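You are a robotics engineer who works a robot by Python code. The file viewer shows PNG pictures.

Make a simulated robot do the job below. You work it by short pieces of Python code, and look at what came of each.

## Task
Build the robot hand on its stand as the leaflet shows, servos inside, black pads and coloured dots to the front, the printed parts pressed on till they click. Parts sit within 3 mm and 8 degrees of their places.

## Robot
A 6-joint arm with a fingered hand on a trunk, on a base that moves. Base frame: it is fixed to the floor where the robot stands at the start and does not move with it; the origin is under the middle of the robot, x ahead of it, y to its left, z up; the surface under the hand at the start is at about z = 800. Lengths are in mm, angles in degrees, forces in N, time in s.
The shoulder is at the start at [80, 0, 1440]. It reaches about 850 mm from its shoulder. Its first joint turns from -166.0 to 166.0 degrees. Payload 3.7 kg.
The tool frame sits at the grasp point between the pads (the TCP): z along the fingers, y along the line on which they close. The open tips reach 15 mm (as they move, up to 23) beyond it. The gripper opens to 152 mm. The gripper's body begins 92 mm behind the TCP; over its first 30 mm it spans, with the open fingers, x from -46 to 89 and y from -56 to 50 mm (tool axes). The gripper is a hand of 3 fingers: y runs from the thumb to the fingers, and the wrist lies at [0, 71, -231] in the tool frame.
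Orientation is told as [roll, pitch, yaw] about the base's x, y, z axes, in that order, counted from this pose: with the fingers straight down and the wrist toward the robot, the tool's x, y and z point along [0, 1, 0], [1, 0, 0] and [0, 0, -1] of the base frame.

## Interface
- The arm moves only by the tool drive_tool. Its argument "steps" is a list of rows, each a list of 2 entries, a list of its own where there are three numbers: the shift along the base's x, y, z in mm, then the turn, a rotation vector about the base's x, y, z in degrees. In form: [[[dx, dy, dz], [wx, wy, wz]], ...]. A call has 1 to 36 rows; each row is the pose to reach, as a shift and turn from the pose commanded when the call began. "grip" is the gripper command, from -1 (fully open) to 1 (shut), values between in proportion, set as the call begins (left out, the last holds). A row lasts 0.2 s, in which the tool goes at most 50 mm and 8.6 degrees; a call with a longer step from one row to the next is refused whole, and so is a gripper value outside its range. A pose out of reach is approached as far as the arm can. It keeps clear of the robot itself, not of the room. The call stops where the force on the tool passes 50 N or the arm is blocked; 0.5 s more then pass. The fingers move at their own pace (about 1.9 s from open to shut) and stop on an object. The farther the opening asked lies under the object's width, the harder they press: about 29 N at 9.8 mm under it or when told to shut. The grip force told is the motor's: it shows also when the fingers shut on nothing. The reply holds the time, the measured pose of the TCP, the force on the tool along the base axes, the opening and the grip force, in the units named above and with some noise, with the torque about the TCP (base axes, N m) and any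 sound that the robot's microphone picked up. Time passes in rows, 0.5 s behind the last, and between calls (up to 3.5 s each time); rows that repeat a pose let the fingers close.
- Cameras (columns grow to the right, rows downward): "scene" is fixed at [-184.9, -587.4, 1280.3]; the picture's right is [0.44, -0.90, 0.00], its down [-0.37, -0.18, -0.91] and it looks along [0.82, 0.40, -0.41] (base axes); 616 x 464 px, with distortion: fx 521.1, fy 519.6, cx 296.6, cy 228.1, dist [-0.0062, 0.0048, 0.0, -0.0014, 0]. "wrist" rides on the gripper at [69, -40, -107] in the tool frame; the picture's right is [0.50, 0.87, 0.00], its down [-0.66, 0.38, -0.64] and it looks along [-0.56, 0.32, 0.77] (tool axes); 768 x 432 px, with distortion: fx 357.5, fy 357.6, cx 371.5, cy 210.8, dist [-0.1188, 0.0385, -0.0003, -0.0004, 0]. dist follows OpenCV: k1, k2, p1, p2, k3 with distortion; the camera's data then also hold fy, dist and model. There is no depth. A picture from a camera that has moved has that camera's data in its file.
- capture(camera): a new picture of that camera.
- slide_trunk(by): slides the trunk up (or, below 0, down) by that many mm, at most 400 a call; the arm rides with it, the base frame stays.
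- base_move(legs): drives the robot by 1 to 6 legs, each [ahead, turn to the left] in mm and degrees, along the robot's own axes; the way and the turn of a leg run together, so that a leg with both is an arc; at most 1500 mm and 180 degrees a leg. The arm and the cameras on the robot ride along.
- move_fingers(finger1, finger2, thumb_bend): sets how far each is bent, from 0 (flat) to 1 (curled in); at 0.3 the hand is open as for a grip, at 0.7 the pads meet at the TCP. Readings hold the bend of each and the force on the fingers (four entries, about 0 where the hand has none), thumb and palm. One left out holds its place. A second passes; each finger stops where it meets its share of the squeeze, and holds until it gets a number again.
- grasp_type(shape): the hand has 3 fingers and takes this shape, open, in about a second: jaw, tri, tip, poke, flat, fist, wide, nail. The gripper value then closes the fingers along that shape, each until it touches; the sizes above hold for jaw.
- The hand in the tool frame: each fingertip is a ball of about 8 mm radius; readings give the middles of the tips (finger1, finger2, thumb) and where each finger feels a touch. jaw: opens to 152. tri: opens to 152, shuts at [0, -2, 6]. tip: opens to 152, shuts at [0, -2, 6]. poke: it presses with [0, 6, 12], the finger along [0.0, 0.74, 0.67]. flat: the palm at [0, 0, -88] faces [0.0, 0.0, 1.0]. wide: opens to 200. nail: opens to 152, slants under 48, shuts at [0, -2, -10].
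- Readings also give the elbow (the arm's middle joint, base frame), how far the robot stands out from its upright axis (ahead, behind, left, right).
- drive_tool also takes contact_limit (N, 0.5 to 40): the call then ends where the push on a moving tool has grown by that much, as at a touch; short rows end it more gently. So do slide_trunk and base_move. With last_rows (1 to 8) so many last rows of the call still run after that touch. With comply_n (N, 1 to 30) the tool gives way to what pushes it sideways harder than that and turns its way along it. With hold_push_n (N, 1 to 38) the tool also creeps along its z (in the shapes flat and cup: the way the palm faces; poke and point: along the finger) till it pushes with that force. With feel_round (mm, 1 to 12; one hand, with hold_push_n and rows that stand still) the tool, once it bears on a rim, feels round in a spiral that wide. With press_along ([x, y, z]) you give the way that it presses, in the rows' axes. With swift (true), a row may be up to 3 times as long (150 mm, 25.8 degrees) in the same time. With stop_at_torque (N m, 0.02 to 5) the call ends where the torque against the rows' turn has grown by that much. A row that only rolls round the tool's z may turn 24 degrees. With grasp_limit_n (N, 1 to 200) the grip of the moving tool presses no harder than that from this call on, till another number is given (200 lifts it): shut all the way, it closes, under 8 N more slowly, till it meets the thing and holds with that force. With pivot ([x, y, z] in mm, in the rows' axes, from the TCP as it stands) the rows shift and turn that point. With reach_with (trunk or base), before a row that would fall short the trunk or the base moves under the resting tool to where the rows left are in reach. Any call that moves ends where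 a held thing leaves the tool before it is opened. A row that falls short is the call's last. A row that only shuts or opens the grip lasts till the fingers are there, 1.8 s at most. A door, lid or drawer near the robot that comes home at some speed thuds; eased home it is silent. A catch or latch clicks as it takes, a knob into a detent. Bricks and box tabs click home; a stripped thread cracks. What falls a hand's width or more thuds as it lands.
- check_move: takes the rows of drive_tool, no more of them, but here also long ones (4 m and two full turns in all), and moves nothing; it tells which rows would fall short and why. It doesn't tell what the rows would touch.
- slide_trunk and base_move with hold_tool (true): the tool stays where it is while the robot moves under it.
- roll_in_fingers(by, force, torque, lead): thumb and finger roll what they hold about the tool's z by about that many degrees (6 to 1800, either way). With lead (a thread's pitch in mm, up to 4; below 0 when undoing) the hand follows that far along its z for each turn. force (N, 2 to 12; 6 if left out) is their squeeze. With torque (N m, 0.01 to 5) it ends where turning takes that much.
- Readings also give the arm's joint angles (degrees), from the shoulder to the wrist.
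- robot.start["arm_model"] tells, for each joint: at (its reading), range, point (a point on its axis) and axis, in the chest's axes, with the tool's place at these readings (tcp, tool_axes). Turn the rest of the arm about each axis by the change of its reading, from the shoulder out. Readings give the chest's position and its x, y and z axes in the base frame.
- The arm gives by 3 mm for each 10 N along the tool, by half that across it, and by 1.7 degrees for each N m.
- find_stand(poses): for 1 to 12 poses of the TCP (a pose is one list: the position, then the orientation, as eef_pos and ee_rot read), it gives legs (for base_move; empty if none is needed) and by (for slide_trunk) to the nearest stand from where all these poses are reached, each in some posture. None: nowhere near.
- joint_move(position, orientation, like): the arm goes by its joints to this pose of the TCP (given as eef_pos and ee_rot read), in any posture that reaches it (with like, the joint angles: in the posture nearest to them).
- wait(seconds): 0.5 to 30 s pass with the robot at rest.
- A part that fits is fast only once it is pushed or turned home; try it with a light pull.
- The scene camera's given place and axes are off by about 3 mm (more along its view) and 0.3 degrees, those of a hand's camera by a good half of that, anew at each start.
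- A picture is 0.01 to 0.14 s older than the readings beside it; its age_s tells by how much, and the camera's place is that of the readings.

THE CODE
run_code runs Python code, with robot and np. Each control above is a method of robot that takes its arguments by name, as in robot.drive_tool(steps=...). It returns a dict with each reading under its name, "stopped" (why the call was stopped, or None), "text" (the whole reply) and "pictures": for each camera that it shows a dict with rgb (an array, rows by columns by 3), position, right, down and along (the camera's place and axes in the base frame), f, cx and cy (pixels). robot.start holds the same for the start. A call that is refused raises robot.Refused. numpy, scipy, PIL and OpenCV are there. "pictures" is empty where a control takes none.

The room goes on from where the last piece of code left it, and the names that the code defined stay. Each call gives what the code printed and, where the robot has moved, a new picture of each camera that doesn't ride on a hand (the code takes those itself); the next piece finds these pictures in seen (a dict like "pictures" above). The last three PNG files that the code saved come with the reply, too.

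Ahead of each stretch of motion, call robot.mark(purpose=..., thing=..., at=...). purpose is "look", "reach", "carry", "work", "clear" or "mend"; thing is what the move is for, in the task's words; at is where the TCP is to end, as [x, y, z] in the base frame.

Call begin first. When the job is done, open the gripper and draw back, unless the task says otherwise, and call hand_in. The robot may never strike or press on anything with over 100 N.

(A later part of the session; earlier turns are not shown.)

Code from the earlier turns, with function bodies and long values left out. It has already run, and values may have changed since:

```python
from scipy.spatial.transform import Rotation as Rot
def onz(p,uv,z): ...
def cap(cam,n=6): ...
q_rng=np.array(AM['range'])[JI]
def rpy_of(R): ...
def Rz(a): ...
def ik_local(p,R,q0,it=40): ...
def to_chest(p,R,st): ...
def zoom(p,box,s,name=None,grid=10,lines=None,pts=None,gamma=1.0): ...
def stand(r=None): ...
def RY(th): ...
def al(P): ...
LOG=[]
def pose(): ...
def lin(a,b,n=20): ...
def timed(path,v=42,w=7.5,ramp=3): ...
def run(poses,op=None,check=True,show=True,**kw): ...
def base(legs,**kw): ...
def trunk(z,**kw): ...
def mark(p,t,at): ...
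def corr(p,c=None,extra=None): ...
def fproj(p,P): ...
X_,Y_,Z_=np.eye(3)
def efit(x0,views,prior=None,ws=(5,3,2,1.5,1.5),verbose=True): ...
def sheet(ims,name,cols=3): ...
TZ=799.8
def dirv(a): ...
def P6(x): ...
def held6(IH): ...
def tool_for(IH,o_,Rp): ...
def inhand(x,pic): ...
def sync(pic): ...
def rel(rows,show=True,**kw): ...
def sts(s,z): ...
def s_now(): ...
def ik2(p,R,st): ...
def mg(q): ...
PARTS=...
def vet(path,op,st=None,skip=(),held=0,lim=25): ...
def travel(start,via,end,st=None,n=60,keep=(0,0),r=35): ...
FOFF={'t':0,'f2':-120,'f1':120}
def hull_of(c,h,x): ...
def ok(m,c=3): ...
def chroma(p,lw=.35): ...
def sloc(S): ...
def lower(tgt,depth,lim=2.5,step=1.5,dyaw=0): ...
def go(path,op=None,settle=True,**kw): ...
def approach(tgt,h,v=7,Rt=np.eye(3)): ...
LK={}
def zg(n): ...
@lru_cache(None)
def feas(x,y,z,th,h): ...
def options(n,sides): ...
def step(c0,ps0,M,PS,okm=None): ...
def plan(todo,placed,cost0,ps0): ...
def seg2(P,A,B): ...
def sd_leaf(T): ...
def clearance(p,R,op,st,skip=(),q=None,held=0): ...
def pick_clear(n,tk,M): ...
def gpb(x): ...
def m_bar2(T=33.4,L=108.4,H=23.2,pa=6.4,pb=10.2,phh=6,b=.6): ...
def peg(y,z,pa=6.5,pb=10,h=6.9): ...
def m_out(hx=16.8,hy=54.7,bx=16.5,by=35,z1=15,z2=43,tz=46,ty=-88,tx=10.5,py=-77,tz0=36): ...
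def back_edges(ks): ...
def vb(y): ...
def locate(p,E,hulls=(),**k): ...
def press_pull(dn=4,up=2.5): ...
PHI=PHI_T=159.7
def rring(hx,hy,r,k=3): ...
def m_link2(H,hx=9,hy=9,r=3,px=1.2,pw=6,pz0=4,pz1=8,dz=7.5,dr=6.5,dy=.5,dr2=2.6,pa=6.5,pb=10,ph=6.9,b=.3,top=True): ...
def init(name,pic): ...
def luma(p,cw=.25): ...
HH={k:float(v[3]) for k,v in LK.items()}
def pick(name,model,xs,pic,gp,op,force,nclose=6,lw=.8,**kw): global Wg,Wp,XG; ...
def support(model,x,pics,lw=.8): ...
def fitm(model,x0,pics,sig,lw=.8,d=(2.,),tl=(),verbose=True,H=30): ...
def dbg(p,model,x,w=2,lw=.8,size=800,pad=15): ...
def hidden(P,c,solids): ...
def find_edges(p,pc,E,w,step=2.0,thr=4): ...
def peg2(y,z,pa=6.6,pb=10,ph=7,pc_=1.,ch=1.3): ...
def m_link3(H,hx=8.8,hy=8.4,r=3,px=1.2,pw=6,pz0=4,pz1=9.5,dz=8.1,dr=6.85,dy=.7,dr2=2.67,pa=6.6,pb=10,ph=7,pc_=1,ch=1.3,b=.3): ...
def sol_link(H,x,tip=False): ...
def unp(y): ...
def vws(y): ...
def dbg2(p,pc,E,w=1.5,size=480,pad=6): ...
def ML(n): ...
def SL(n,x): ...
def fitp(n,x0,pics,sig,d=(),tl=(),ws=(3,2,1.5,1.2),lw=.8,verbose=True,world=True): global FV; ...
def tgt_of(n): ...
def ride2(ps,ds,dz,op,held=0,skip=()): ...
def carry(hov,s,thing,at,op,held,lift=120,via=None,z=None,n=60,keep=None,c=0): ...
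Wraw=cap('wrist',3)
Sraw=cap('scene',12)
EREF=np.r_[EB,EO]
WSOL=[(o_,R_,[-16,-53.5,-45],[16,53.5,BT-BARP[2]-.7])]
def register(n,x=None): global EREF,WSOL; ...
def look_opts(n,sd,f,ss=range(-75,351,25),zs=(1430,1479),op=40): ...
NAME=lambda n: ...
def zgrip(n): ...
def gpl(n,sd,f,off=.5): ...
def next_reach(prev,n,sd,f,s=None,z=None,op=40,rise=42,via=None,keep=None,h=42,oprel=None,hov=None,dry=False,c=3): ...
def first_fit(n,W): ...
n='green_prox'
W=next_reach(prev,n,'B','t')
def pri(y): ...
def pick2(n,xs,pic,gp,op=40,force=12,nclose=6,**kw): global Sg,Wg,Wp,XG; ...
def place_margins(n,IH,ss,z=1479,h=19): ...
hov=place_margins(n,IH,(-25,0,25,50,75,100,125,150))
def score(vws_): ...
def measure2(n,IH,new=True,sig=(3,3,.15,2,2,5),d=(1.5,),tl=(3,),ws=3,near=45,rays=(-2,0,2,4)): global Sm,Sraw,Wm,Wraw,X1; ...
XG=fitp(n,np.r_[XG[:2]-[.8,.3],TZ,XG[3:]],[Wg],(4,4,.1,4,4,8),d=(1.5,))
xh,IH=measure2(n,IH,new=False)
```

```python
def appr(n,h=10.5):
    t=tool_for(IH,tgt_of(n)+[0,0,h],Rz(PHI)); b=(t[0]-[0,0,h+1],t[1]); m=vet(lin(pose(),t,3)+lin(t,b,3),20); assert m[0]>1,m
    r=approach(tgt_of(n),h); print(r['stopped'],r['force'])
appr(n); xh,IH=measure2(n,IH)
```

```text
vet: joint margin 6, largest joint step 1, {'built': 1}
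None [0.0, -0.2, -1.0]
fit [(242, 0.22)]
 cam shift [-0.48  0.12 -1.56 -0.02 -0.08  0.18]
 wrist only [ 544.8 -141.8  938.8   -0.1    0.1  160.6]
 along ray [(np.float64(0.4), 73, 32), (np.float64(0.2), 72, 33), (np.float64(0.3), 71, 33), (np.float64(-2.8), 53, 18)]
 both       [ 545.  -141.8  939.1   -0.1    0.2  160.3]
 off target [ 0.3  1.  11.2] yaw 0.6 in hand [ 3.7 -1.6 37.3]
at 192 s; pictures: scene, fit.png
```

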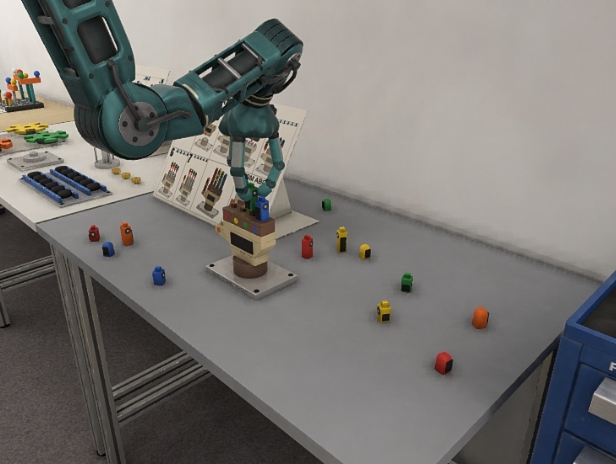

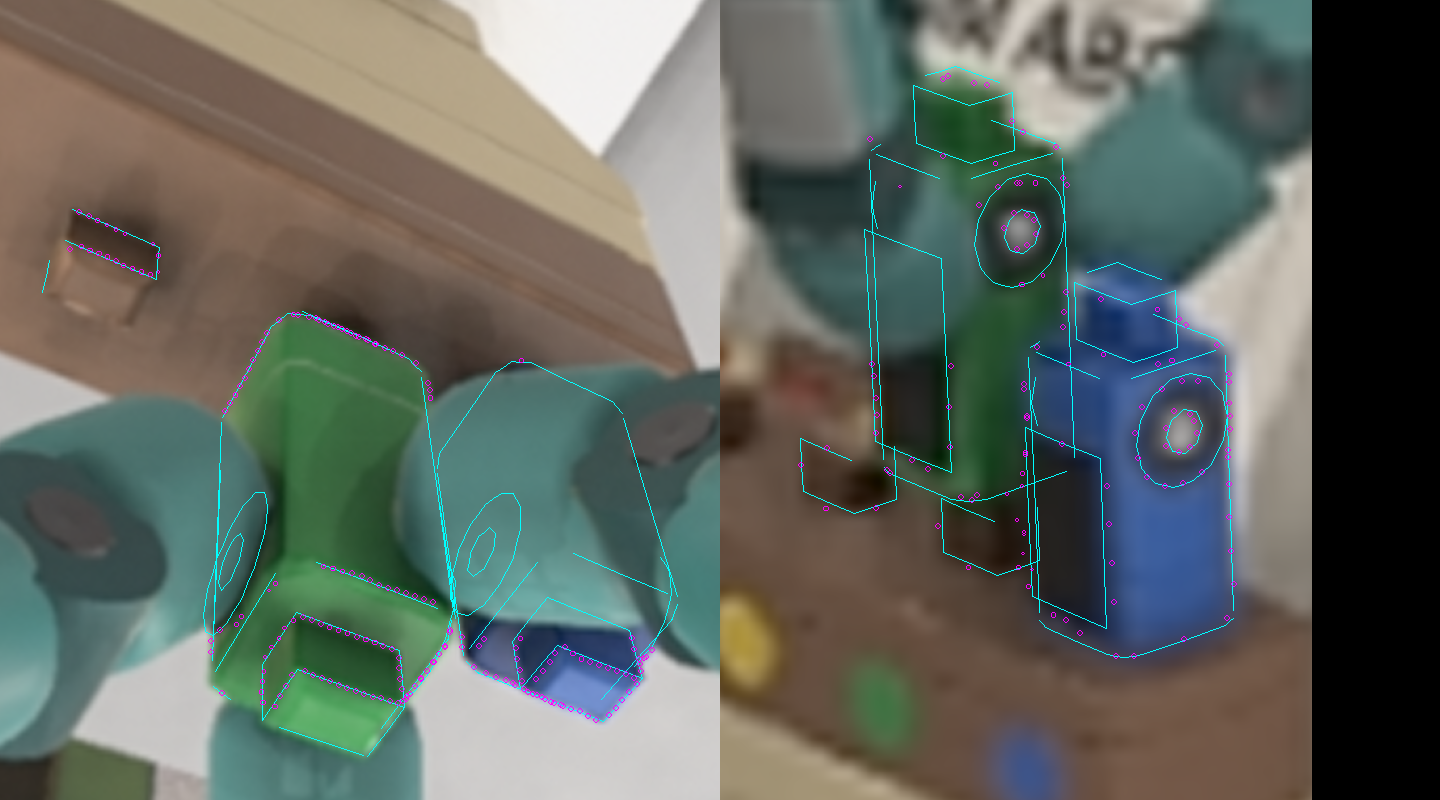

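```python
def insert(n,lim=5,depth=3):
    global xh,IH
    t=tgt_of(n); mark('work',NAME(n),pose()[0]+t-xh[:3]); dy=(PHI-xh[5]+180)%360-180
    got,r=lower(t,depth,lim=lim,dyaw=dy if abs(dy)>1 else 0); f=0
    if 'snap' in r['text']: f,r=press_pull(3.5,2.2)
    xh,IH=measure2(n,IH,sig=(3,3,.7,2,2,5)); return f<-2.5
print(insert(n))
```

```text
t 195.1 pos [544.0, -142.7, 965.2] rot [-4.1, -3.5, -113.4] F [0.3, 0.4, 1.2] T [-0.02, -0.04, -0.03] w 17.0 gf 11.8 ff [11.1, 8.4, 0.1, 0.0, 8.6, 0.0] stop stopped in row 11: the force on the tool changed by as much as was asked; the commanded pose now lies on the row's line, as far along as the tool got
   >> ['touch: [[9.5, 6.3, 5.7], [-9.4, 7.8, 7.7], [0.1, -8.0, 6.4]]', "joints allow a turn about the tool's z of: [70.0, -10.0]", 'heard: snap', "stopped in row 11: the force on the tool changed by as much as was asked; the commanded pose now lies on the row's line, as far along as the tool got"]
below rim by 1.2
t 197.0 pos [544.2, -142.8, 965.7] rot [-4.2, -3.5, -113.4] F [-1.0, 0.9, -5.8] T [0.02, 0.02, -0.01] w 17.3 gf 11.6 ff [10.3, 7.7, 0.0, 0.0, 8.4, 0.0] stop None
   >> ['mean force: [-0.22, 1.29, -4.34]', 'touch: [[10.1, 6.8, 6.4], [-8.9, 7.0, 8.7], [0.7, -8.7, 5.9]]', "joints allow a turn about the tool's z of: [70.0, -10.0]"]
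pull force -4.34 rose 0.5
fit [(270, 0.22)]
 cam shift [-1.91  1.67 -1.08  0.13 -0.14  0.19]
 wrist only [ 544.5 -142.5  928.     0.9    0.8  160. ]
 along ray [(np.float64(1.3), 65, 19), (np.float64(-0.4), 65, 21), (np.float64(-0.4), 64, 22), (np.float64(-0.5), 64, 22)]
 both       [ 544.3 -142.6  927.5    0.8    0.5  160.4]
 off target [-0.3  0.2 -0.4] yaw 0.7 in hand [ 3.4 -1.8 37.3]
True
at 197 s; pictures: scene, fit.png
```

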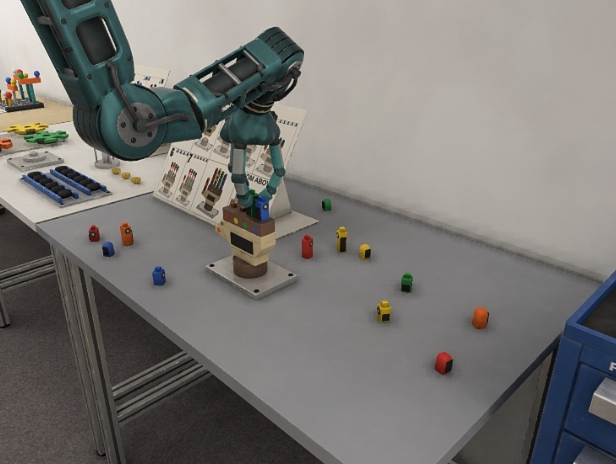

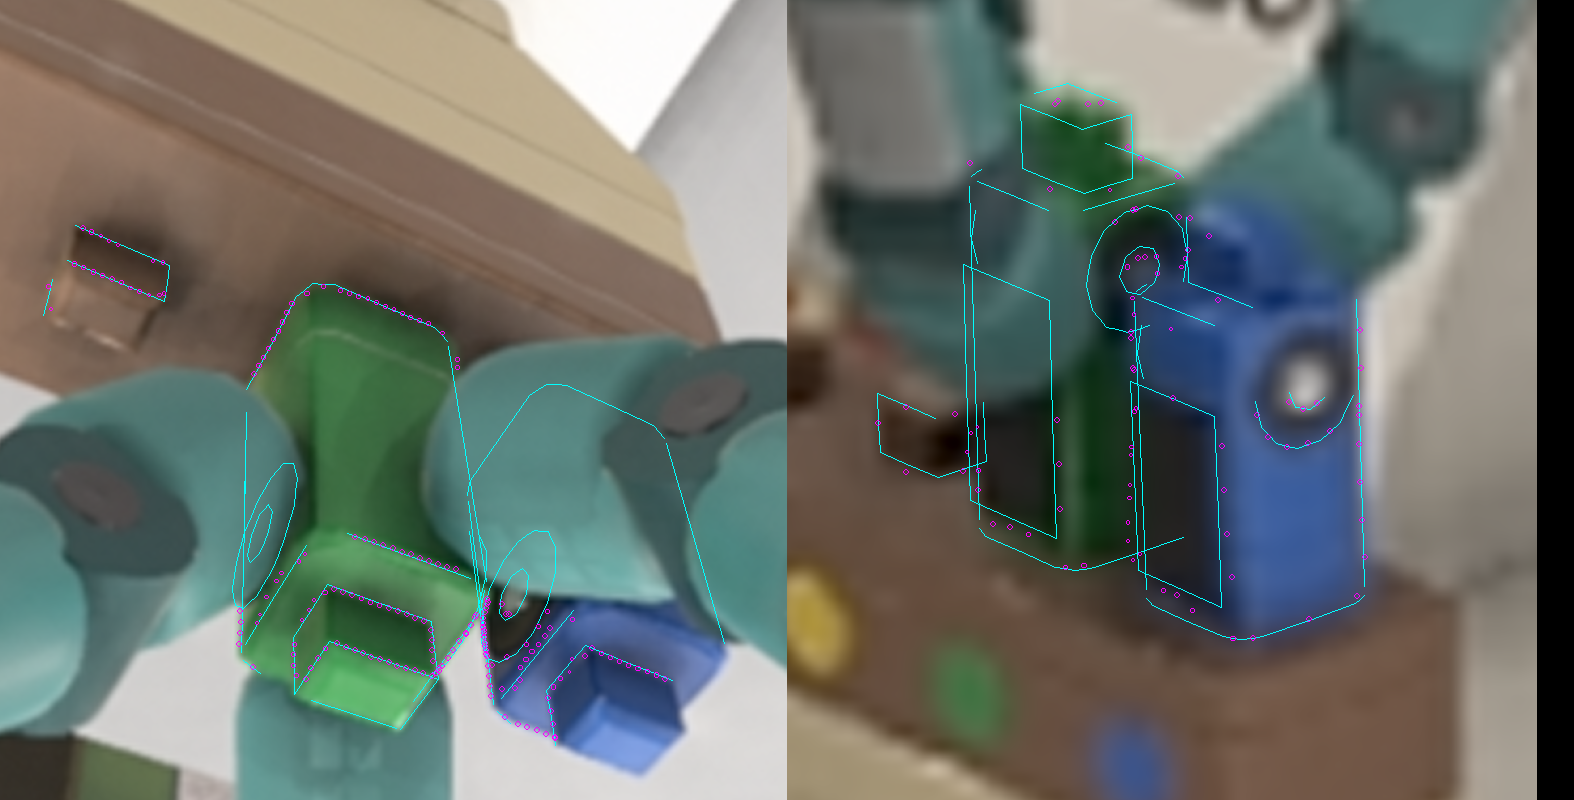

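```python
register(n); prev=n; n='yel_prox'
W=next_reach(prev,n,'B','f2',s=160,op=38,oprel=38); xs=first_fit(n,W)
```

```text
turn -57 lean 0
vet: joint margin 1, largest joint step 1, {'built': 16, 'red_prox': 25}
Traceback (most recent call last):
  File "code120", line 2, in <module>
    W=next_reach(prev,n,'B','f2',s=160,op=38,oprel=38); xs=first_fit(n,W)
  File "code112", line 10, in next_reach
    path=travel((up,R),[up+[0,0,12]]+via(up,pre[0]),pre,keep=keep or (4,0),n=60,r=45); ok(vet(path,op),c)
                                                                                       ~~^^^^^^^^^^^^^^^^
  File "code39", line 30, in ok
    if not(m[0]>2 and m[1]>c and m[2]<15): raise RuntimeError('path not clear %s'%(m,))
                                           ^^^^^^^^^^^^^^^^^^^^^^^^^^^^^^^^^^^^^^^^^^^^
RuntimeError: path not clear (np.float64(0.5264260535310967), np.float64(16.417430350733415), np.float64(1.3260162513023914))
at 197 s; pictures: none, as the robot has not moved
```

```python
def next_reach(prev,n,sd,f,s=None,z=None,op=40,rise=36,via=None,keep=None,h=42,oprel=None,hov=None,dry=False,c=3,more=8):
    """let go, rise and go on to the hover over the next part"""
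    ds=0 if s is None else s-s_now(); dz=0 if z is None else z-stand()[3]
    if hov is None: g=gpl(n,sd,f)(np.r_[LK[n][:2],TZ,0,0,LK[n][2]]); hov=(g[0]+[0,0,h],g[1])
    pre=(hov[0]-dirv(stand()[2])*ds-[0,0,dz],hov[1]); p,R=pose(); up=p+[0,0,rise]
    via=via or (lambda p,q:[q+[0,0,max(25,.75*(p[2]-q[2]))]+(p-q)*[.3,.3,0]])
    path=travel((up,R),[up+[0,0,more]]+via(up,pre[0]),pre,keep=keep or (0,0),n=60,r=45); ok(vet(path,op),c)
    if ds or dz: assert ride2(pre,ds,dz,op)>10
    if dry: return path
    mark('clear',NAME(prev),up); r=rel([[0,0,-1]]*3+[[0,0,v] for v in(4,12,24,rise)],op=oprel or op); assert not r['stopped']
    mark('reach',NAME(n),hov[0]); go(path,op=op,settle=not(ds or dz),w=8)
    if dz>0: trunk(z)
    if ds: base([[ds,0]])
    if dz<0: trunk(z)
    return cap('wrist',3)
W=next_reach(prev,n,'B','f2',s=160,op=38,oprel=38); xs=first_fit(n,W)
```

```text
turn -57 lean 0
vet: joint margin 2, largest joint step 1, {'built': 10, 'red_prox': 25}
ride {'red_prox': 24, 'yel_prox': 18}
t 198.8 pos [543.1, -143.5, 1004.7] rot [-4.3, -3.8, -113.3] F [-0.1, -0.1, 1.2] T [0.0, 0.01, -0.02] w 39.1 gf 0.1 ff [0.1, 0.0, 0.0, 0.0, 0.1, 0.1] stop None
   >> ["joints allow a turn about the tool's z of: [60.0, 0.0]"]
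t 201.3 pos [665.5, -221.3, 882.3] rot [-0.2, 0.1, -170.6] F [-0.7, -0.5, 0.1] T [0.04, -0.01, 0.0] w 39.1 gf 0.1 ff [0.1, 0.0, 0.0, 0.0, 0.0, 0.1] stop None
   >> ["joints allow a turn about the tool's z of: [20.0, -70.0]"]
t 202.9 pos [720.9, -245.9, 884.1] rot [-0.2, 0.1, -170.6] F [0.1, -0.3, 0.3] T [-0.02, -0.04, 0.01] w 39.1 gf 0.1 ff [0.0, 0.0, 0.0, 0.0, 0.1, 0.0] stop None
stand [ 195.8  -75.2  -23.5 1476.6] [194.8, -73.6, -23.4] [652.0, 268.0, 304.0, 304.0]
 scores [58, 49, 49, 49, 49, 49] [ 721.5 -247.3  799.9    0.    -0.   218.5]
at 203 s; pictures: scene, a.png
```

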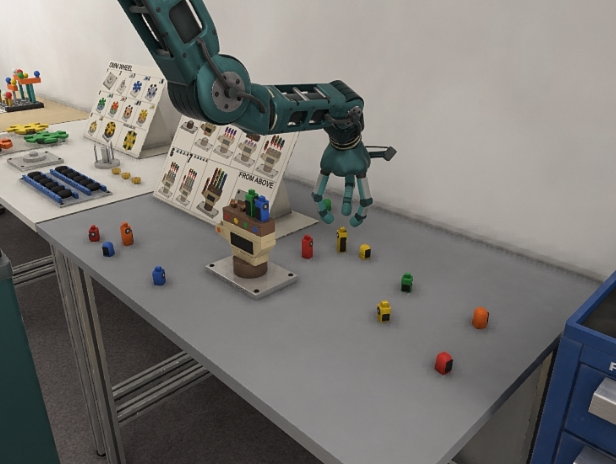

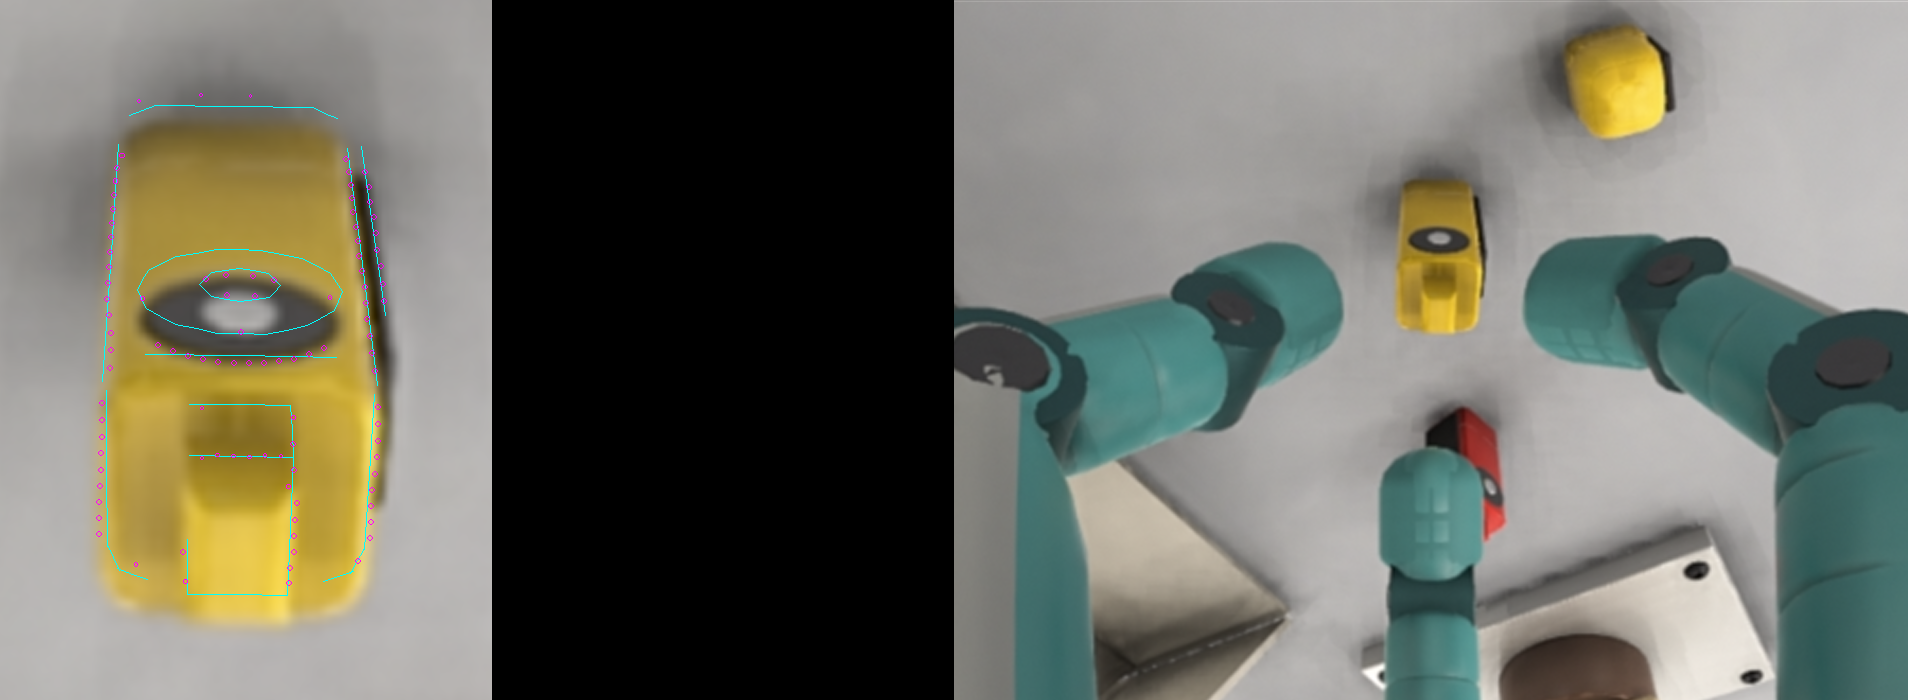

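```python
def fitH(n,pics,dH=(-1.5,0,1.5,3),d=(1.5,3)):
    H0=HH[n]; res=[]
    for dh in dH:
        HH[n]=H0+dh; X=[];s_=[]
        for p in pics:
            X.append(fitp(n,np.r_[LK[n][:2],TZ,0,0,LK[n][2]],[p],(5,5,.1,.05,.05,12),d=d,ws=(3,2,1.5,1.2),verbose=False)); s_.append(score(FV)[0])
        res.append((sum(s_),HH[n],X,s_))
    print([(round(r[1],1),np.round(r[3]).tolist()) for r in res]); _,H,X,_=max(res,key=lambda r:r[0])
    cp=[chroma(p,.8) for p in pics]; pcs=[corr(p) for p in pics]
    def vw(y):
        HH[n]=y[0]; M=ML(n); out=[]
        for p,pc,v in zip(cp,pcs,y[1:].reshape(-1,3)):
            E=M@Rz(v[2]).T; E[:,:2]+=[v[0],v[1],TZ]; out.append(({**p,'solids':SL(n,[v[0],v[1],TZ,0,0,v[2]])+WSOL},pc,E))
        return out
    y=efit(np.r_[H,np.array([[x[0],x[1],x[5]] for x in X]).ravel()],vw,lambda y:np.r_[(y[3::3]-y[3])/3,(y[0]-H)/3],ws=(2,1.5,1.2)); V=vw(y); HH[n]=float(y[0]); print('H',round(y[0],1),y[1:].reshape(-1,3))
    sheet([dbg2(*v,size=640,pad=8) for v in V],'a.png'); return np.r_[y[1:3],TZ,0,0,y[3]]
W30=W; S15=cap('scene',12); xs=fitH(n,[W30,S15])
```

```text
[(42.4, [70.0, 61.0]), (43.9, [77.0, 63.0]), (45.4, [92.0, 63.0]), (46.9, [95.0, 61.0])]
fit [(146, 0.31), (85, 0.3)]
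H 46.1 [[ 720.8 -246.4  217.9]
 [ 715.4 -247.2  217.7]]
at 203 s; pictures: a.png
```

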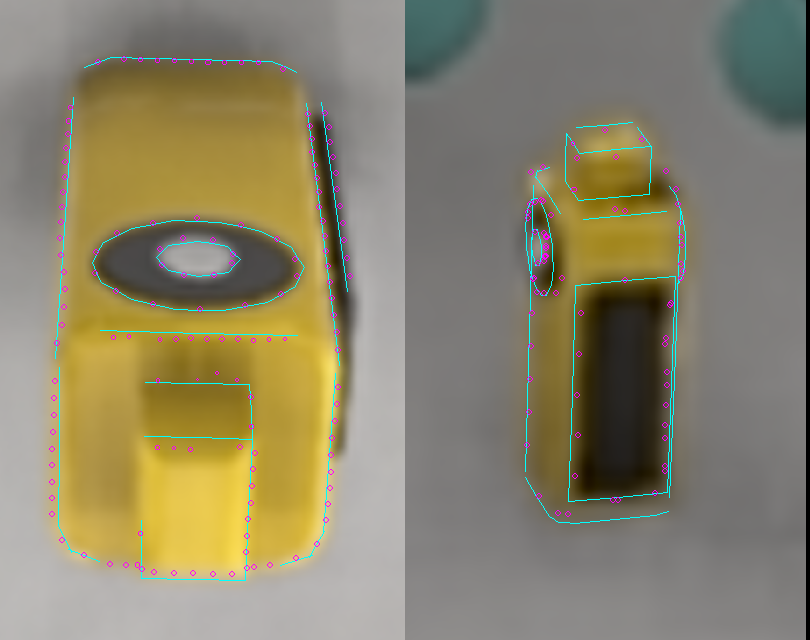

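```python
HH[n]=45.5
def pick2(n,xs,pic,gp,op=40,force=12,nclose=6,**kw):
    global Wg,Wp,XG,Sg
    sync(pic); g=gp(xs); a=(g[0]+[0,0,17],g[1]); m_=vet(lin(pose(),a,4)+lin(a,g,3),op,skip=(n,)); assert m_[0]>1 and m_[1]>1
    mark('reach',NAME(n),g[0])
    m=(a[0]+[0,0,max(3,.35*(pose()[0][2]-a[0][2]))],a[1])
    r=run(timed(lin(pose(),m)+lin(m,a),v=16,ramp=2)+[a],op=op,show=False,**kw); assert not r['stopped'],r['stopped']
    Wp=W=cap('wrist',3); xs=fitp(n,xs,[W],(4,4,.1,.05,.05,6),d=(1,2,3),ws=(3,2,1.5,1.2)); sync(W); g=gp(xs); print('shift',g[0]-pose()[0])
    im=dbg2(*FV[0],size=600,pad=20); im.save('pick.png')
    assert np.linalg.norm((g[0]-pose()[0])[:2])<5 and abs(xs[2]-TZ)<4
    m=(g[0]+[0,0,9],g[1])
    r=run(timed(lin(pose(),m)+lin(m,g),v=7,ramp=1),check=False,show=False,**kw); assert not r['stopped'],r['stopped']
    r=rel([[0,0,0]]*nclose,op=0,grasp_limit_n=force); print(r['fingertips'],r['bend'])
    Wg=cap('wrist',3); Sg=cap('scene',8)
    XG=xh=fitp(n,xs,[Wg],(4,4,.1,4,4,8),d=(1.5,3),tl=(3,6)); I=inhand(xh,Wg); print('held',I[0])
    sheet([im,dbg2(*FV[0],size=600,pad=20)],'pick.png'); PARTS.pop(n,None)
    return I
IH=pick2(n,xs,W30,gpl(n,'B','f2'),op=38)
hov=place_margins(n,IH,(100,125,160),h=40)
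```

```text
vet: joint margin 30, largest joint step 2, {'red_prox': 21, 'yel_tip': 9}
 scores [117, 117, 117, 117, 117, 117] [ 720.2 -246.4  799.8    0.     0.   217.9]
shift [  1.7   0.4 -17.3]
t 207.5 pos [720.7, -248.8, 843.4] rot [-0.1, 0.3, -172.5] F [-0.7, -0.3, 0.2] T [0.0, 0.02, -0.02] w 18.5 gf 12.1 ff [10.3, 10.5, 0.0, 0.0, 9.3, 0.0] stop None
   >> ['mean force: [-0.05, -0.29, 0.22]', 'touch: [[9.6, 5.7, 6.9], [-10.3, 6.4, 5.2], [-0.5, -10.4, 5.6]]', "joints allow a turn about the tool's z of: [20.0, -40.0]"]
[[12.7, 7.2, 5.8], [-13.9, 7.9, 5.8], [0.2, -16.2, 5.3]] [0.66, 0.66, 0.65]
 scores [84, 83, 82, 82, 82, 82] [ 721.4 -243.6  799.8    3.    -2.8  214.9]
held [-3.5 -1.4 44.4]
now s 159 [ 553.4 -119.2 1012.4] [  2.4  -2.9 132.3]
100 [21, 19, 15] [ -25.9    2.7  108.8  -28.9  -87.4 -135.9]
125 [17, 18, 13] [ -28.1   -0.9  113.   -29.8  -88.9 -134.4]
160 [12, 15, 11] [ -31.8   -6.   118.3  -31.2  -90.9 -131.6]
at 208 s; pictures: scene, pick.png
```

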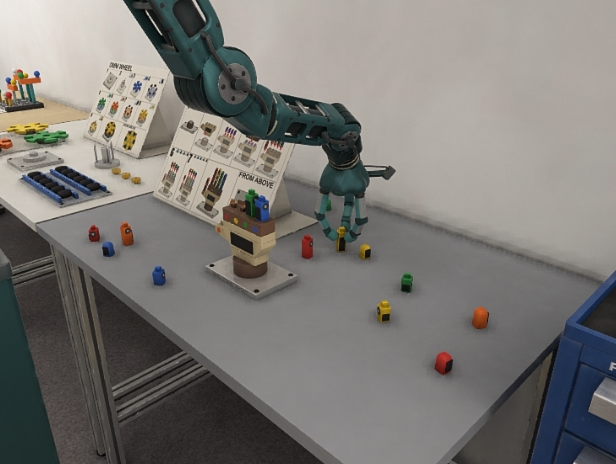

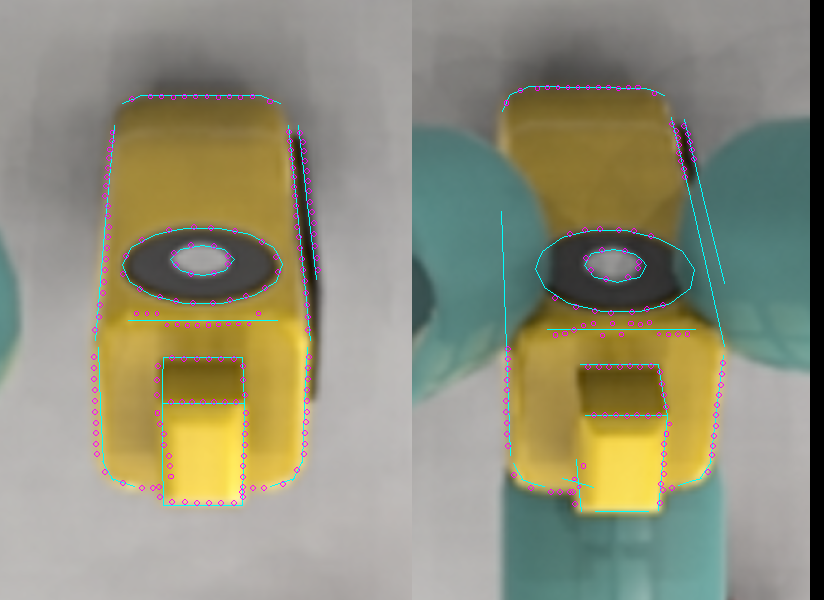

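```python
carry(hov,None,NAME(n),hov[0]-[0,0,40],20,IH[0][2],lift=130,via=lambda p,q:[q+[0,0,12]+(p-q)*[.45,.3,0]])
xh,IH=measure2(n,IH,near=70)
```

```text
turn 305 lean 48
vet: joint margin 7, largest joint step 10, {'table': 14, 'built': 6}
Traceback (most recent call last):
  File "code124", line 1, in <module>
    carry(hov,None,NAME(n),hov[0]-[0,0,40],20,IH[0][2],lift=130,via=lambda p,q:[q+[0,0,12]+(p-q)*[.45,.3,0]])
    ~~~~~^^^^^^^^^^^^^^^^^^^^^^^^^^^^^^^^^^^^^^^^^^^^^^^^^^^^^^^^^^^^^^^^^^^^^^^^^^^^^^^^^^^^^^^^^^^^^^^^^^^^
  File "code106", line 19, in carry
    ok(vet(path[2:],op,held=held),c); go(path,w=8)
                                      ~~^^^^^^^^^^
  File "code52", line 15, in go
    if r['stopped']: raise RuntimeError(r['stopped'])
                     ^^^^^^^^^^^^^^^^^^^^^^^^^^^^^^^^
RuntimeError: stopped in row 11: the held thing left the tool; the commanded pose is now the measured one
at 210 s; pictures: scene
```

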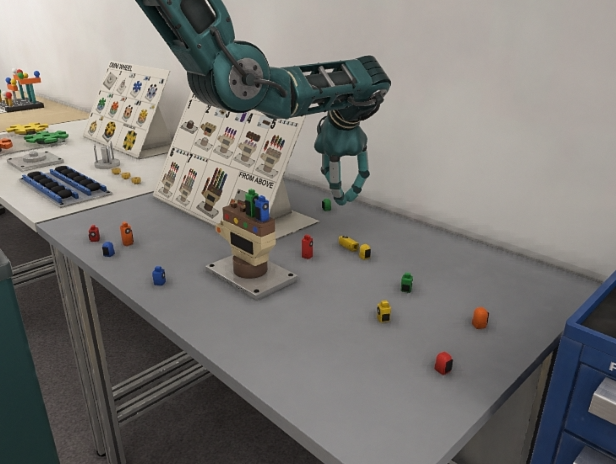

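```python
print(LOG[-1]); print(LOG[-2])
S=cap('scene',12); W=cap('wrist',3)
sheet([zoom(S,(290,150,400,275),6,None,gamma=.8),zoom(W,(0,0,768,432),1.5,None,grid=50)],'a.png',2)
```

```text
time: 210.0
eef_pos: [720.4, -245.7, 924.0]
ee_rot: [6.5, 1.1, -116.1]
force: [0.3, 0.6, 0.0]
ft_torque: [0.01, -0.01, 0.02]
gripper_width: 5.5
gripper_force: 0.1
shape: jaw
bend: [0.69, 0.69, 0.68]
finger forces: [0.0, 0.0, 0.0, 0.0, 0.0, 0.0]
fingertips: [[7.9, 4.9, 5.7], [-8.5, 5.1, 5.4], [-0.2, -11.2, 5.4]]
joint angles: [2.8, 25.9, 0.0, 64.8, 41.1, -85.6, 86.0]
elbow: [429.0, -185.8, 1183.5]
joints allow a turn about the tool's z of: [70.0, -270.0]
trunk travel left (down, up): [-836.0, 4.0]
robot x, y, heading: [194.6, -73.5, -23.4]
stands out: [634.0, 268.0, 304.0, 304.0]
chest position: [195.0, -74.1, 1475.8]
chest axes: [[0.9169, -0.3992, -0.0004], [0.3992, 0.9169, 0.0], [0.0004, -0.0002, 1.0]]
heard: thud
stopped in row 11: the held thing left the tool; the commanded pose is now the measured one
time: 207.5
eef_pos: [720.7, -248.8, 843.4]
ee_rot: [-0.1, 0.3, -172.5]
force: [-0.7, -0.3, 0.2]
mean force: [-0.05, -0.29, 0.22]
ft_torque: [0.0, 0.02, -0.02]
gripper_width: 18.5
gripper_force: 12.1
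shape: jaw
bend: [0.66, 0.66, 0.65]
finger forces: [10.3, 10.5, 0.0, 0.0, 9.3, 0.0]
fingertips: [[12.7, 7.2, 5.8], [-13.9, 7.9, 5.8], [0.2, -16.2, 5.3]]
touch: [[9.6, 5.7, 6.9], [-10.3, 6.4, 5.2], [-0.5, -10.4, 5.6]]
joint angles: [-1.7, 23.5, 0.0, 51.1, 28.5, -41.8, 134.8]
elbow: [422.3, -168.5, 1178.1]
joints allow a turn about the tool's z of: [20.0, -40.0]
trunk travel left (down, up): [-836.0, 4.0]
robot x, y, heading: [194.6, -73.5, -23.4]
stands out: [650.0, 268.0, 304.0, 304.0]
chest position: [194.4, -74.0, 1475.8]
chest axes: [[0.9169, -0.3992, 0.0], [0.3992, 0.9169, 0.0], [0.0, 0.0, 1.0]]
at 210 s; pictures: none, as the robot has not moved
```

View /workdir/runs/start0/a.png

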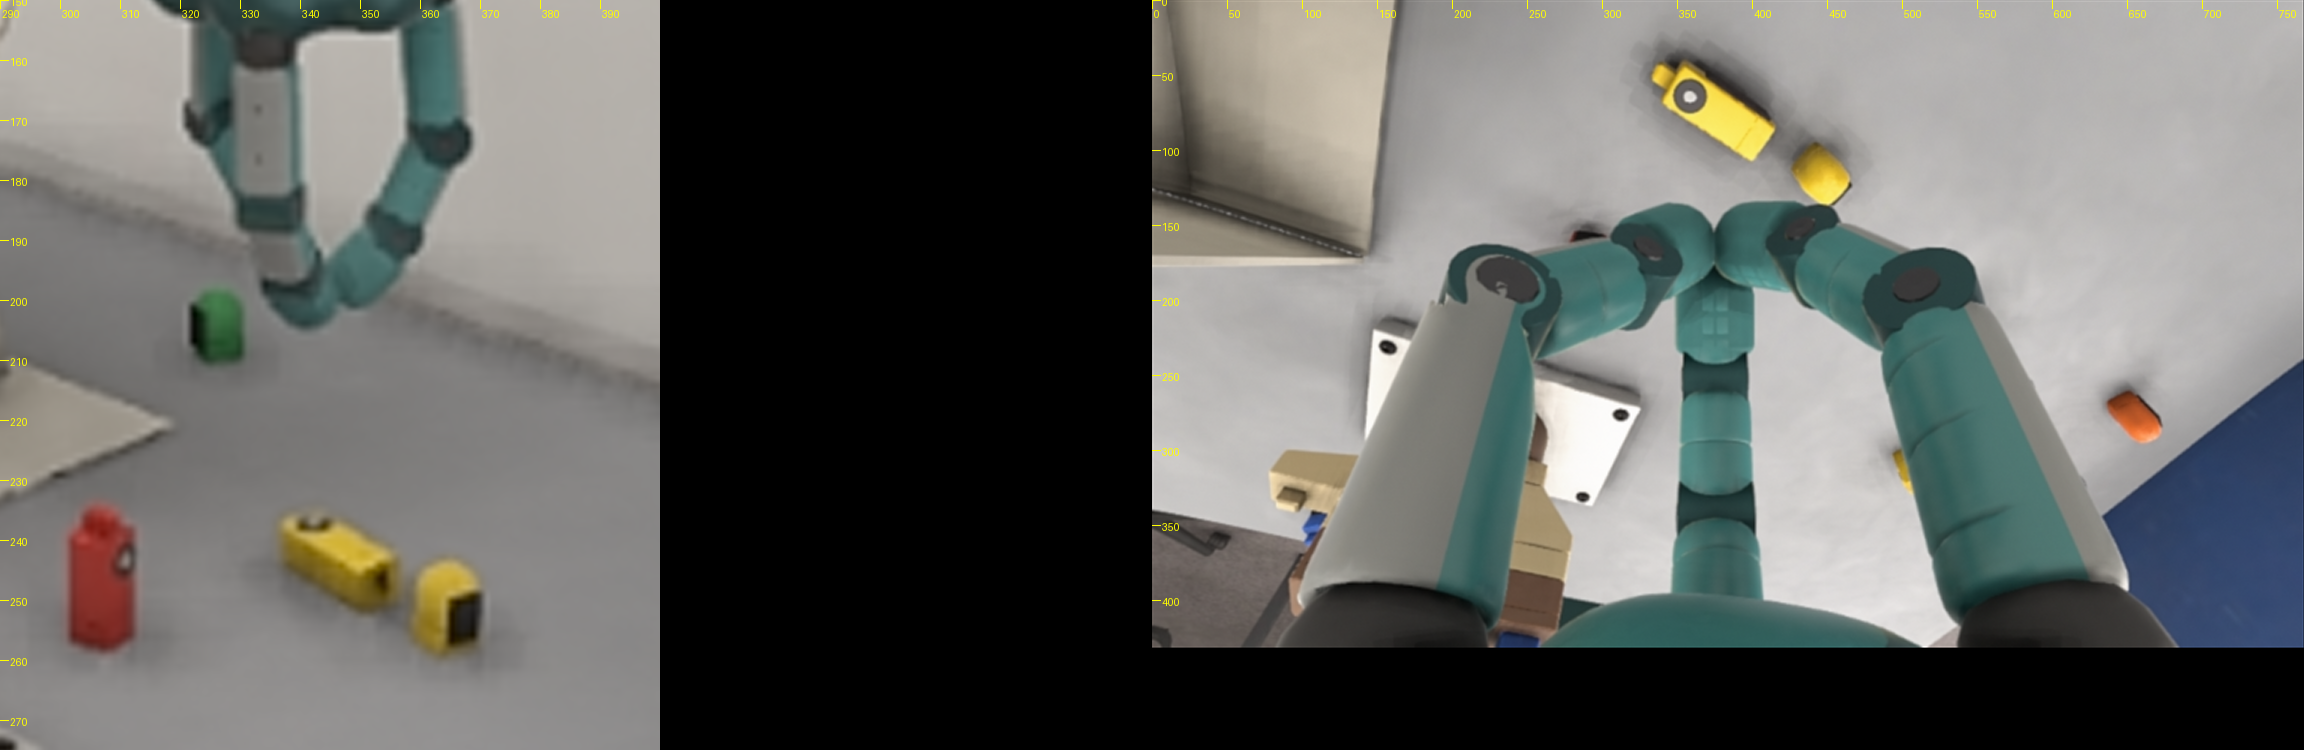

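```python
def to6(o_,R):
    z=R[:,2]; ax=np.cross(Z_,z); nn=np.linalg.norm(ax); w=ax/nn*np.arctan2(nn,z[2]) if nn>1e-9 else np.zeros(3)
    Ry=Rot.from_rotvec(w).as_matrix().T@R
    return np.r_[o_,np.degrees(w[:2]),np.degrees(np.arctan2(Ry[1,0],Ry[0,0]))]
W31=W; S16=S; pc=corr(W31)
dsc=onz(pc,(358.5,64),TZ+18.8); end=onz(pc,(408,95),TZ+17.5); print(dsc,end)
u=(dsc-end)*[1,1,0]; u/=np.linalg.norm(u); print(np.degrees(np.arctan2(u[1],u[0])))
Rl=np.c_[np.cross(-Z_,u),-Z_,u]; print(np.linalg.det(Rl),Rl)
o0=np.r_[dsc[:2],TZ+9]-u*(HH[n]-8)
xl=fitp(n,to6(o0,Rl),[W31],(4,4,.3,4,4,4),d=(1.5,3)); a1=dbg2(*FV[0],size=800,pad=25)
xl2=fitp(n,xl,[S16],(5,5,.3,2,2,2),d=(1.5,3)); a2=dbg2(*FV[0],size=800,pad=15)
sheet([a1,a2],'b.png'); print(P6(xl)[1].round(3))
```

```text
[ 743.3 -240.3  818.6] [ 725.9 -272.1  817.3]
61.35437612030399
0.9999999999999999 [[ 0.9 -0.   0.5]
 [-0.5 -0.   0.9]
 [ 0.  -1.   0. ]]
 scores [99, 99, 96, 67, 53, 52] [ 724.4 -273.   808.5  -82.9   46.4  -37.2]
 scores [41, 36, 35, 35, 35, 35] [ 725.8 -271.7  808.6  -80.6   46.8  -36.9]
[[ 0.9  0.1  0.5]
 [-0.5 -0.1  0.9]
 [ 0.1 -1.  -0.1]]
at 210 s; pictures: b.png
```

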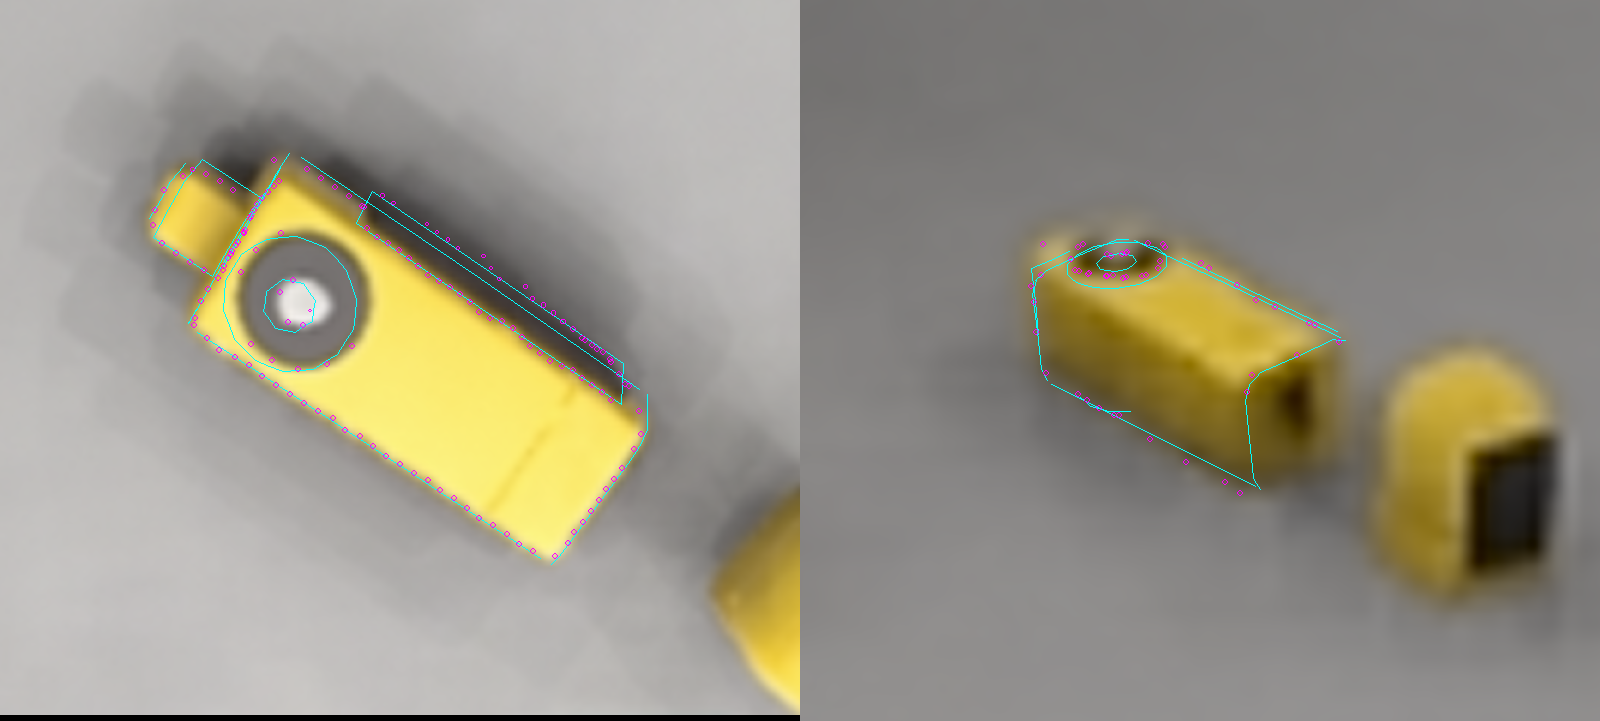

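```python
def lying(v,z=TZ+8.9):
    u=dirv(v[2]); return to6(np.array([v[0],v[1],z]),np.c_[np.cross(-Z_,u),-Z_,u])
def fit_lying(v0,pic,ws=(3,2,1.5,1.2)):
    global FV
    M=ML(n); cp=chroma(pic,.8); pc=corr(pic); v0=np.array(v0,float); res=[]
    def vw(v):
        x=lying(v); o_,R=P6(x); E=M@R.T; E[:,:2]+=o_; return [({**cp,'solids':SL(n,x)},pc,E)]
    for d in [(0,0)]+[(a*r_,b*r_) for r_ in(1.2,2.5) for a,b in((1,0),(0,1),(-1,0),(0,-1))]:
        v=efit(v0+[*d,0],vw,lambda y:(y-v0)/[5,5,8],ws=ws,verbose=False); res.append((score(vw(v))[0],v))
    s_,v=max(res,key=lambda r:r[0]); FV=vw(v); print('lying',v,round(s_)); return v
vl=fit_lying([724.4,-273,61],W31); a1=dbg2(*FV[0],size=800,pad=25); v2=fit_lying(vl,S16); sheet([a1,dbg2(*FV[0],size=800,pad=15)],'b.png')
def gp_end(v,f):
    u=dirv(v[2]); return np.array([v[0],v[1],TZ+15.3])+u*(HH[n]+8.3+8-20.2)+np.cross(-Z_,u)*.5,RY(v[2]+FOFF[f])
def ikall(p,R,st):
    pc,Rc=to_chest(p,R,st); w=pc+Rc@[0,71,-231]; v=w-[80,0,0]; r=np.hypot(v[0],v[1]); d=np.hypot(r,v[2]); L1,L2=343.,264.; out=[]
    if d>L1+L2-1 or d<130: return out
    up=np.degrees(np.arctan2(v[2],r)-np.arccos((L1*L1+d*d-L2*L2)/(2*L1*d))); el=180-np.degrees(np.arccos((L1*L1+L2*L2-d*d)/(2*L1*L2))); az=np.degrees(np.arctan2(v[1],v[0]))
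    for q4 in(-135,-45,45,135):
        for q5 in(-60,30):
            for q6 in(-120,0,120):
                q,e=ik_local(pc,Rc,np.array([-az,up+84.1,el+13.5,q4,q5,q6]),25); q=(q+180)%360-180
                if e<1 and not any(np.abs(q-o).max()<3 for o in out): out.append(q)
    return out
for f in('t','f2','f1'):
    g=gp_end(vl,f); IHe=(g[1].T@(P6(lying(vl))[0]-g[0]),g[1].T@P6(lying(vl))[1]); pl=tool_for(IHe,tgt_of(n),Rz(PHI)); print(f,g[0],pl[0],'wrist',al(pl[0]+pl[1]@[0,71,-231]))
    print(' pick',[(s,round(mg(ik2(*g,sts(s,1476))))) for s in(160,200,250)])
    for s,z in((160,1476),(50,1476),(160,1380),(50,1380),(160,1280),(50,1280),(-50,1280),(50,1180)):
        print('  place',s,z,[(round(mg(q)),np.round(q).astype(int).tolist()) for q in ikall(*pl,sts(s,z)) if mg(q)>-15])
```

```text
lying [ 725.  -272.9   61. ] 65
lying [ 723.2 -271.7   59.5] 47
t [ 745.6 -236.8  815.1] [ 555.7 -111.3  969.5] wrist [563.7 312.6 898.5]
 pick [(160, -99), (200, -99), (250, 24)]
  place 160 1476 []
  place 50 1476 []
  place 160 1380 []
  place 50 1380 []
  place 160 1280 []
  place 50 1280 []
  place -50 1280 []
  place 50 1180 [(-4, [-43, 37, 54, -138, -119, -119])]
f2 [ 745.6 -236.8  815.1] [ 555.7 -111.3  969.5] wrist [ 625.2  311.8 1005. ]
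 pick [(160, -99), (200, 17), (250, 32)]
  place 160 1476 []
  place 50 1476 []
  place 160 1380 []
  place 50 1380 []
  place 160 1280 []
  place 50 1280 []
  place -50 1280 []
  place 50 1180 []
f1 [ 745.6 -236.8  815.1] [ 555.7 -111.3  969.5] wrist [ 502.2  313.3 1005. ]
 pick [(160, -99), (200, -99), (250, -99)]
  place 160 1476 []
  place 50 1476 []
  place 160 1380 [(4, [-60, 16, 69, -68, -108, 168])]
  place 50 1380 [(-1, [-48, 31, 43, -70, -93, 173])]
  place 160 1280 [(0, [-60, 16, 91, -77, -115, 145])]
  place 50 1280 [(13, [-48, 27, 73, -73, -102, 149])]
  place -50 1280 [(11, [-40, 45, 40, -71, -89, 161])]
  place 50 1180 [(8, [-48, 31, 88, -78, -107, 130])]
at 210 s; pictures: b.png
```

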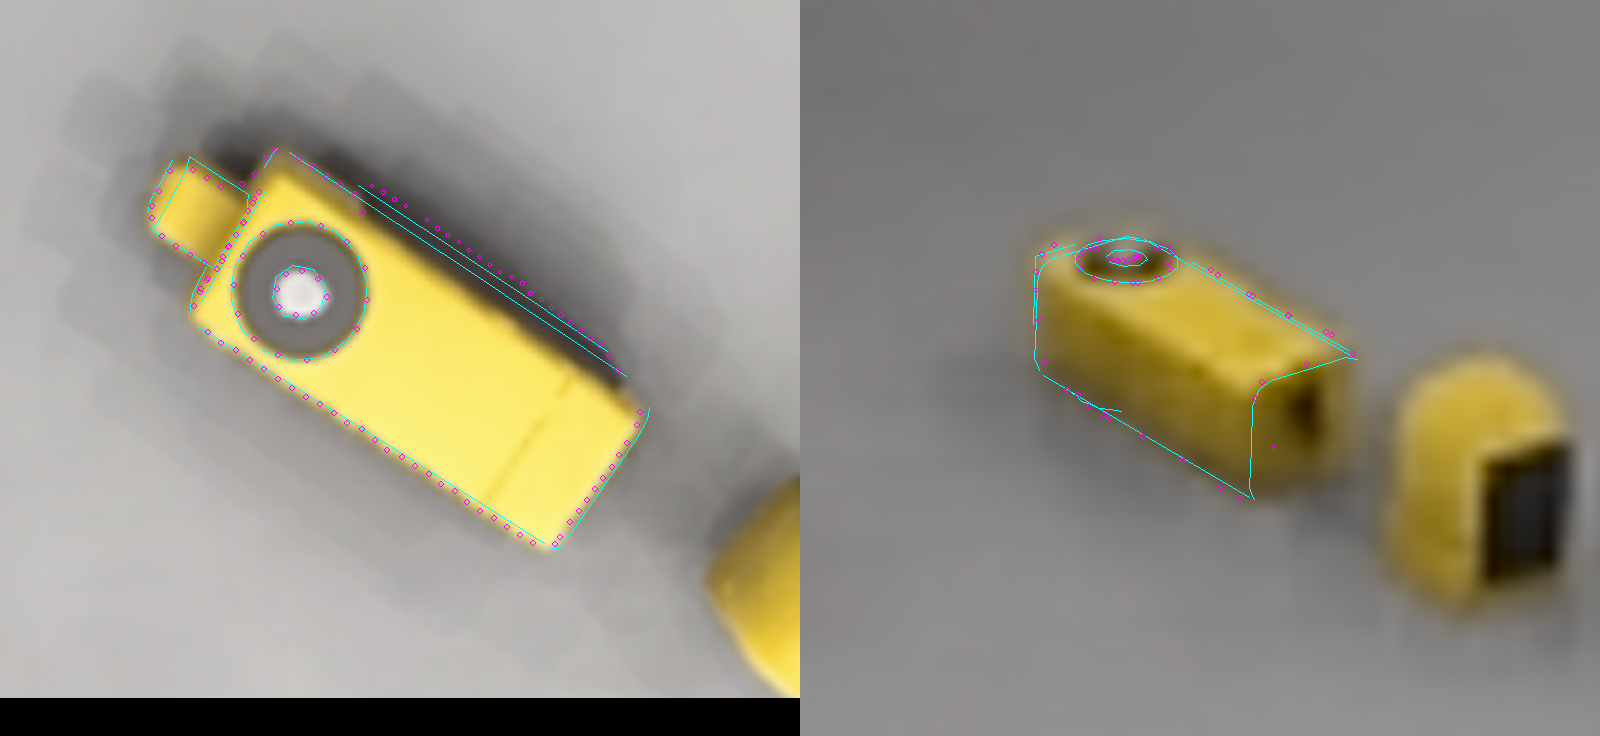

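```python
g=gp_end(vl,'f1'); IHe=(g[1].T@(P6(lying(vl))[0]-g[0]),g[1].T@P6(lying(vl))[1]); pl=tool_for(IHe,tgt_of(n),Rz(PHI))
PARTS['yel_prox']=(*(vl[:2]+dirv(vl[2])[:2]*25),0,19)
def cl_(p,R,op,st,q,skip=('yel_prox',)):
    c=clearance(p,R,op,st,skip,q); return {k:round(v) for k,v in c.items() if v<30}
for z in(1479,1450,1420):
    for s in(275,300,325,350):
        st=sts(s,z); o=[]
        for dz in(0,50):
            qs=sorted(ikall(g[0]+[0,0,dz],g[1],st),key=lambda q:-mg(q)); o.append((round(mg(qs[0])),np.round(qs[0]).astype(int).tolist()) if qs else None)
        print('pick',s,z,o)
for z in(1400,1360,1320,1280):
    for s in(0,50,100,150):
        st=sts(s,z); qs=sorted(ikall(*pl,st),key=lambda q:-mg(q))
        if qs and mg(qs[0])>-5: print('place',s,z,round(mg(qs[0])),np.round(qs[0]).astype(int).tolist(),cl_(*pl,24,st,qs[0]))
```

```text
pick 275 1479 [None, (4, [-13, 32, 40, -8, -111, -12])]
pick 300 1479 [None, (-2, [-14, 25, 52, -8, -117, -12])]
pick 325 1479 [(10, [-14, 25, 40, -7, -105, -10]), (-6, [-14, 20, 62, -8, -121, -12])]
pick 350 1479 [(5, [-15, 19, 51, -6, -110, -9]), (-8, [-15, 15, 69, -7, -123, -11])]
pick 275 1450 [(1, [-13, 38, 23, -8, -100, -10]), (-6, [-13, 29, 52, -9, -121, -14])]
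pick 300 1450 [(5, [-14, 28, 43, -7, -110, -11]), (-10, [-14, 23, 62, -9, -125, -13])]
pick 325 1450 [(0, [-14, 21, 54, -7, -115, -11]), (-13, [-14, 18, 70, -8, -128, -13])]
pick 350 1450 [(-3, [-15, 16, 63, -7, -118, -10]), (-15, [-15, 14, 77, -8, -130, -12])]
pick 275 1420 [(0, [-13, 31, 44, -8, -115, -12]), (-13, [-13, 28, 62, -10, -128, -15])]
pick 300 1420 [(-5, [-14, 25, 56, -8, -120, -12]), (-17, [-14, 22, 70, -9, -132, -15])]
pick 325 1420 [(-8, [-14, 19, 64, -8, -123, -12]), (-20, [-14, 18, 78, -9, -135, -14])]
pick 350 1420 [(-11, [-15, 14, 72, -7, -126, -11]), (-22, [-15, 13, 84, -9, -137, -13])]
place 100 1400 -3 [-53, 25, 50, -68, -98, 175] {'built': 11}
place 150 1400 -1 [-59, 18, 61, -67, -105, 173] {'built': 11}
place 0 1360 -5 [-44, 41, 29, -71, -88, 177] {'built': 11}
place 50 1360 5 [-48, 29, 52, -70, -95, 167] {'built': 11}
place 100 1360 8 [-53, 22, 64, -70, -102, 164] {'built': 11}
place 150 1360 6 [-59, 16, 73, -70, -109, 163] {'built': 11}
place 0 1320 9 [-44, 36, 49, -71, -92, 163] {'built': 11}
place 50 1320 14 [-48, 28, 64, -71, -99, 158] {'built': 11}
place 100 1320 10 [-53, 21, 74, -72, -105, 155] {'built': 11}
place 150 1320 4 [-59, 16, 82, -73, -111, 154] {'built': 11}
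place 0 1280 19 [-44, 35, 60, -72, -96, 153] {'built': 11}
place 50 1280 13 [-48, 27, 73, -73, -102, 149] {'built': 11}
place 100 1280 8 [-53, 21, 83, -74, -107, 147] {'built': 11}
place 150 1280 1 [-59, 17, 90, -76, -114, 146] {'built': 11}
at 210 s; pictures: none, as the robot has not moved
```

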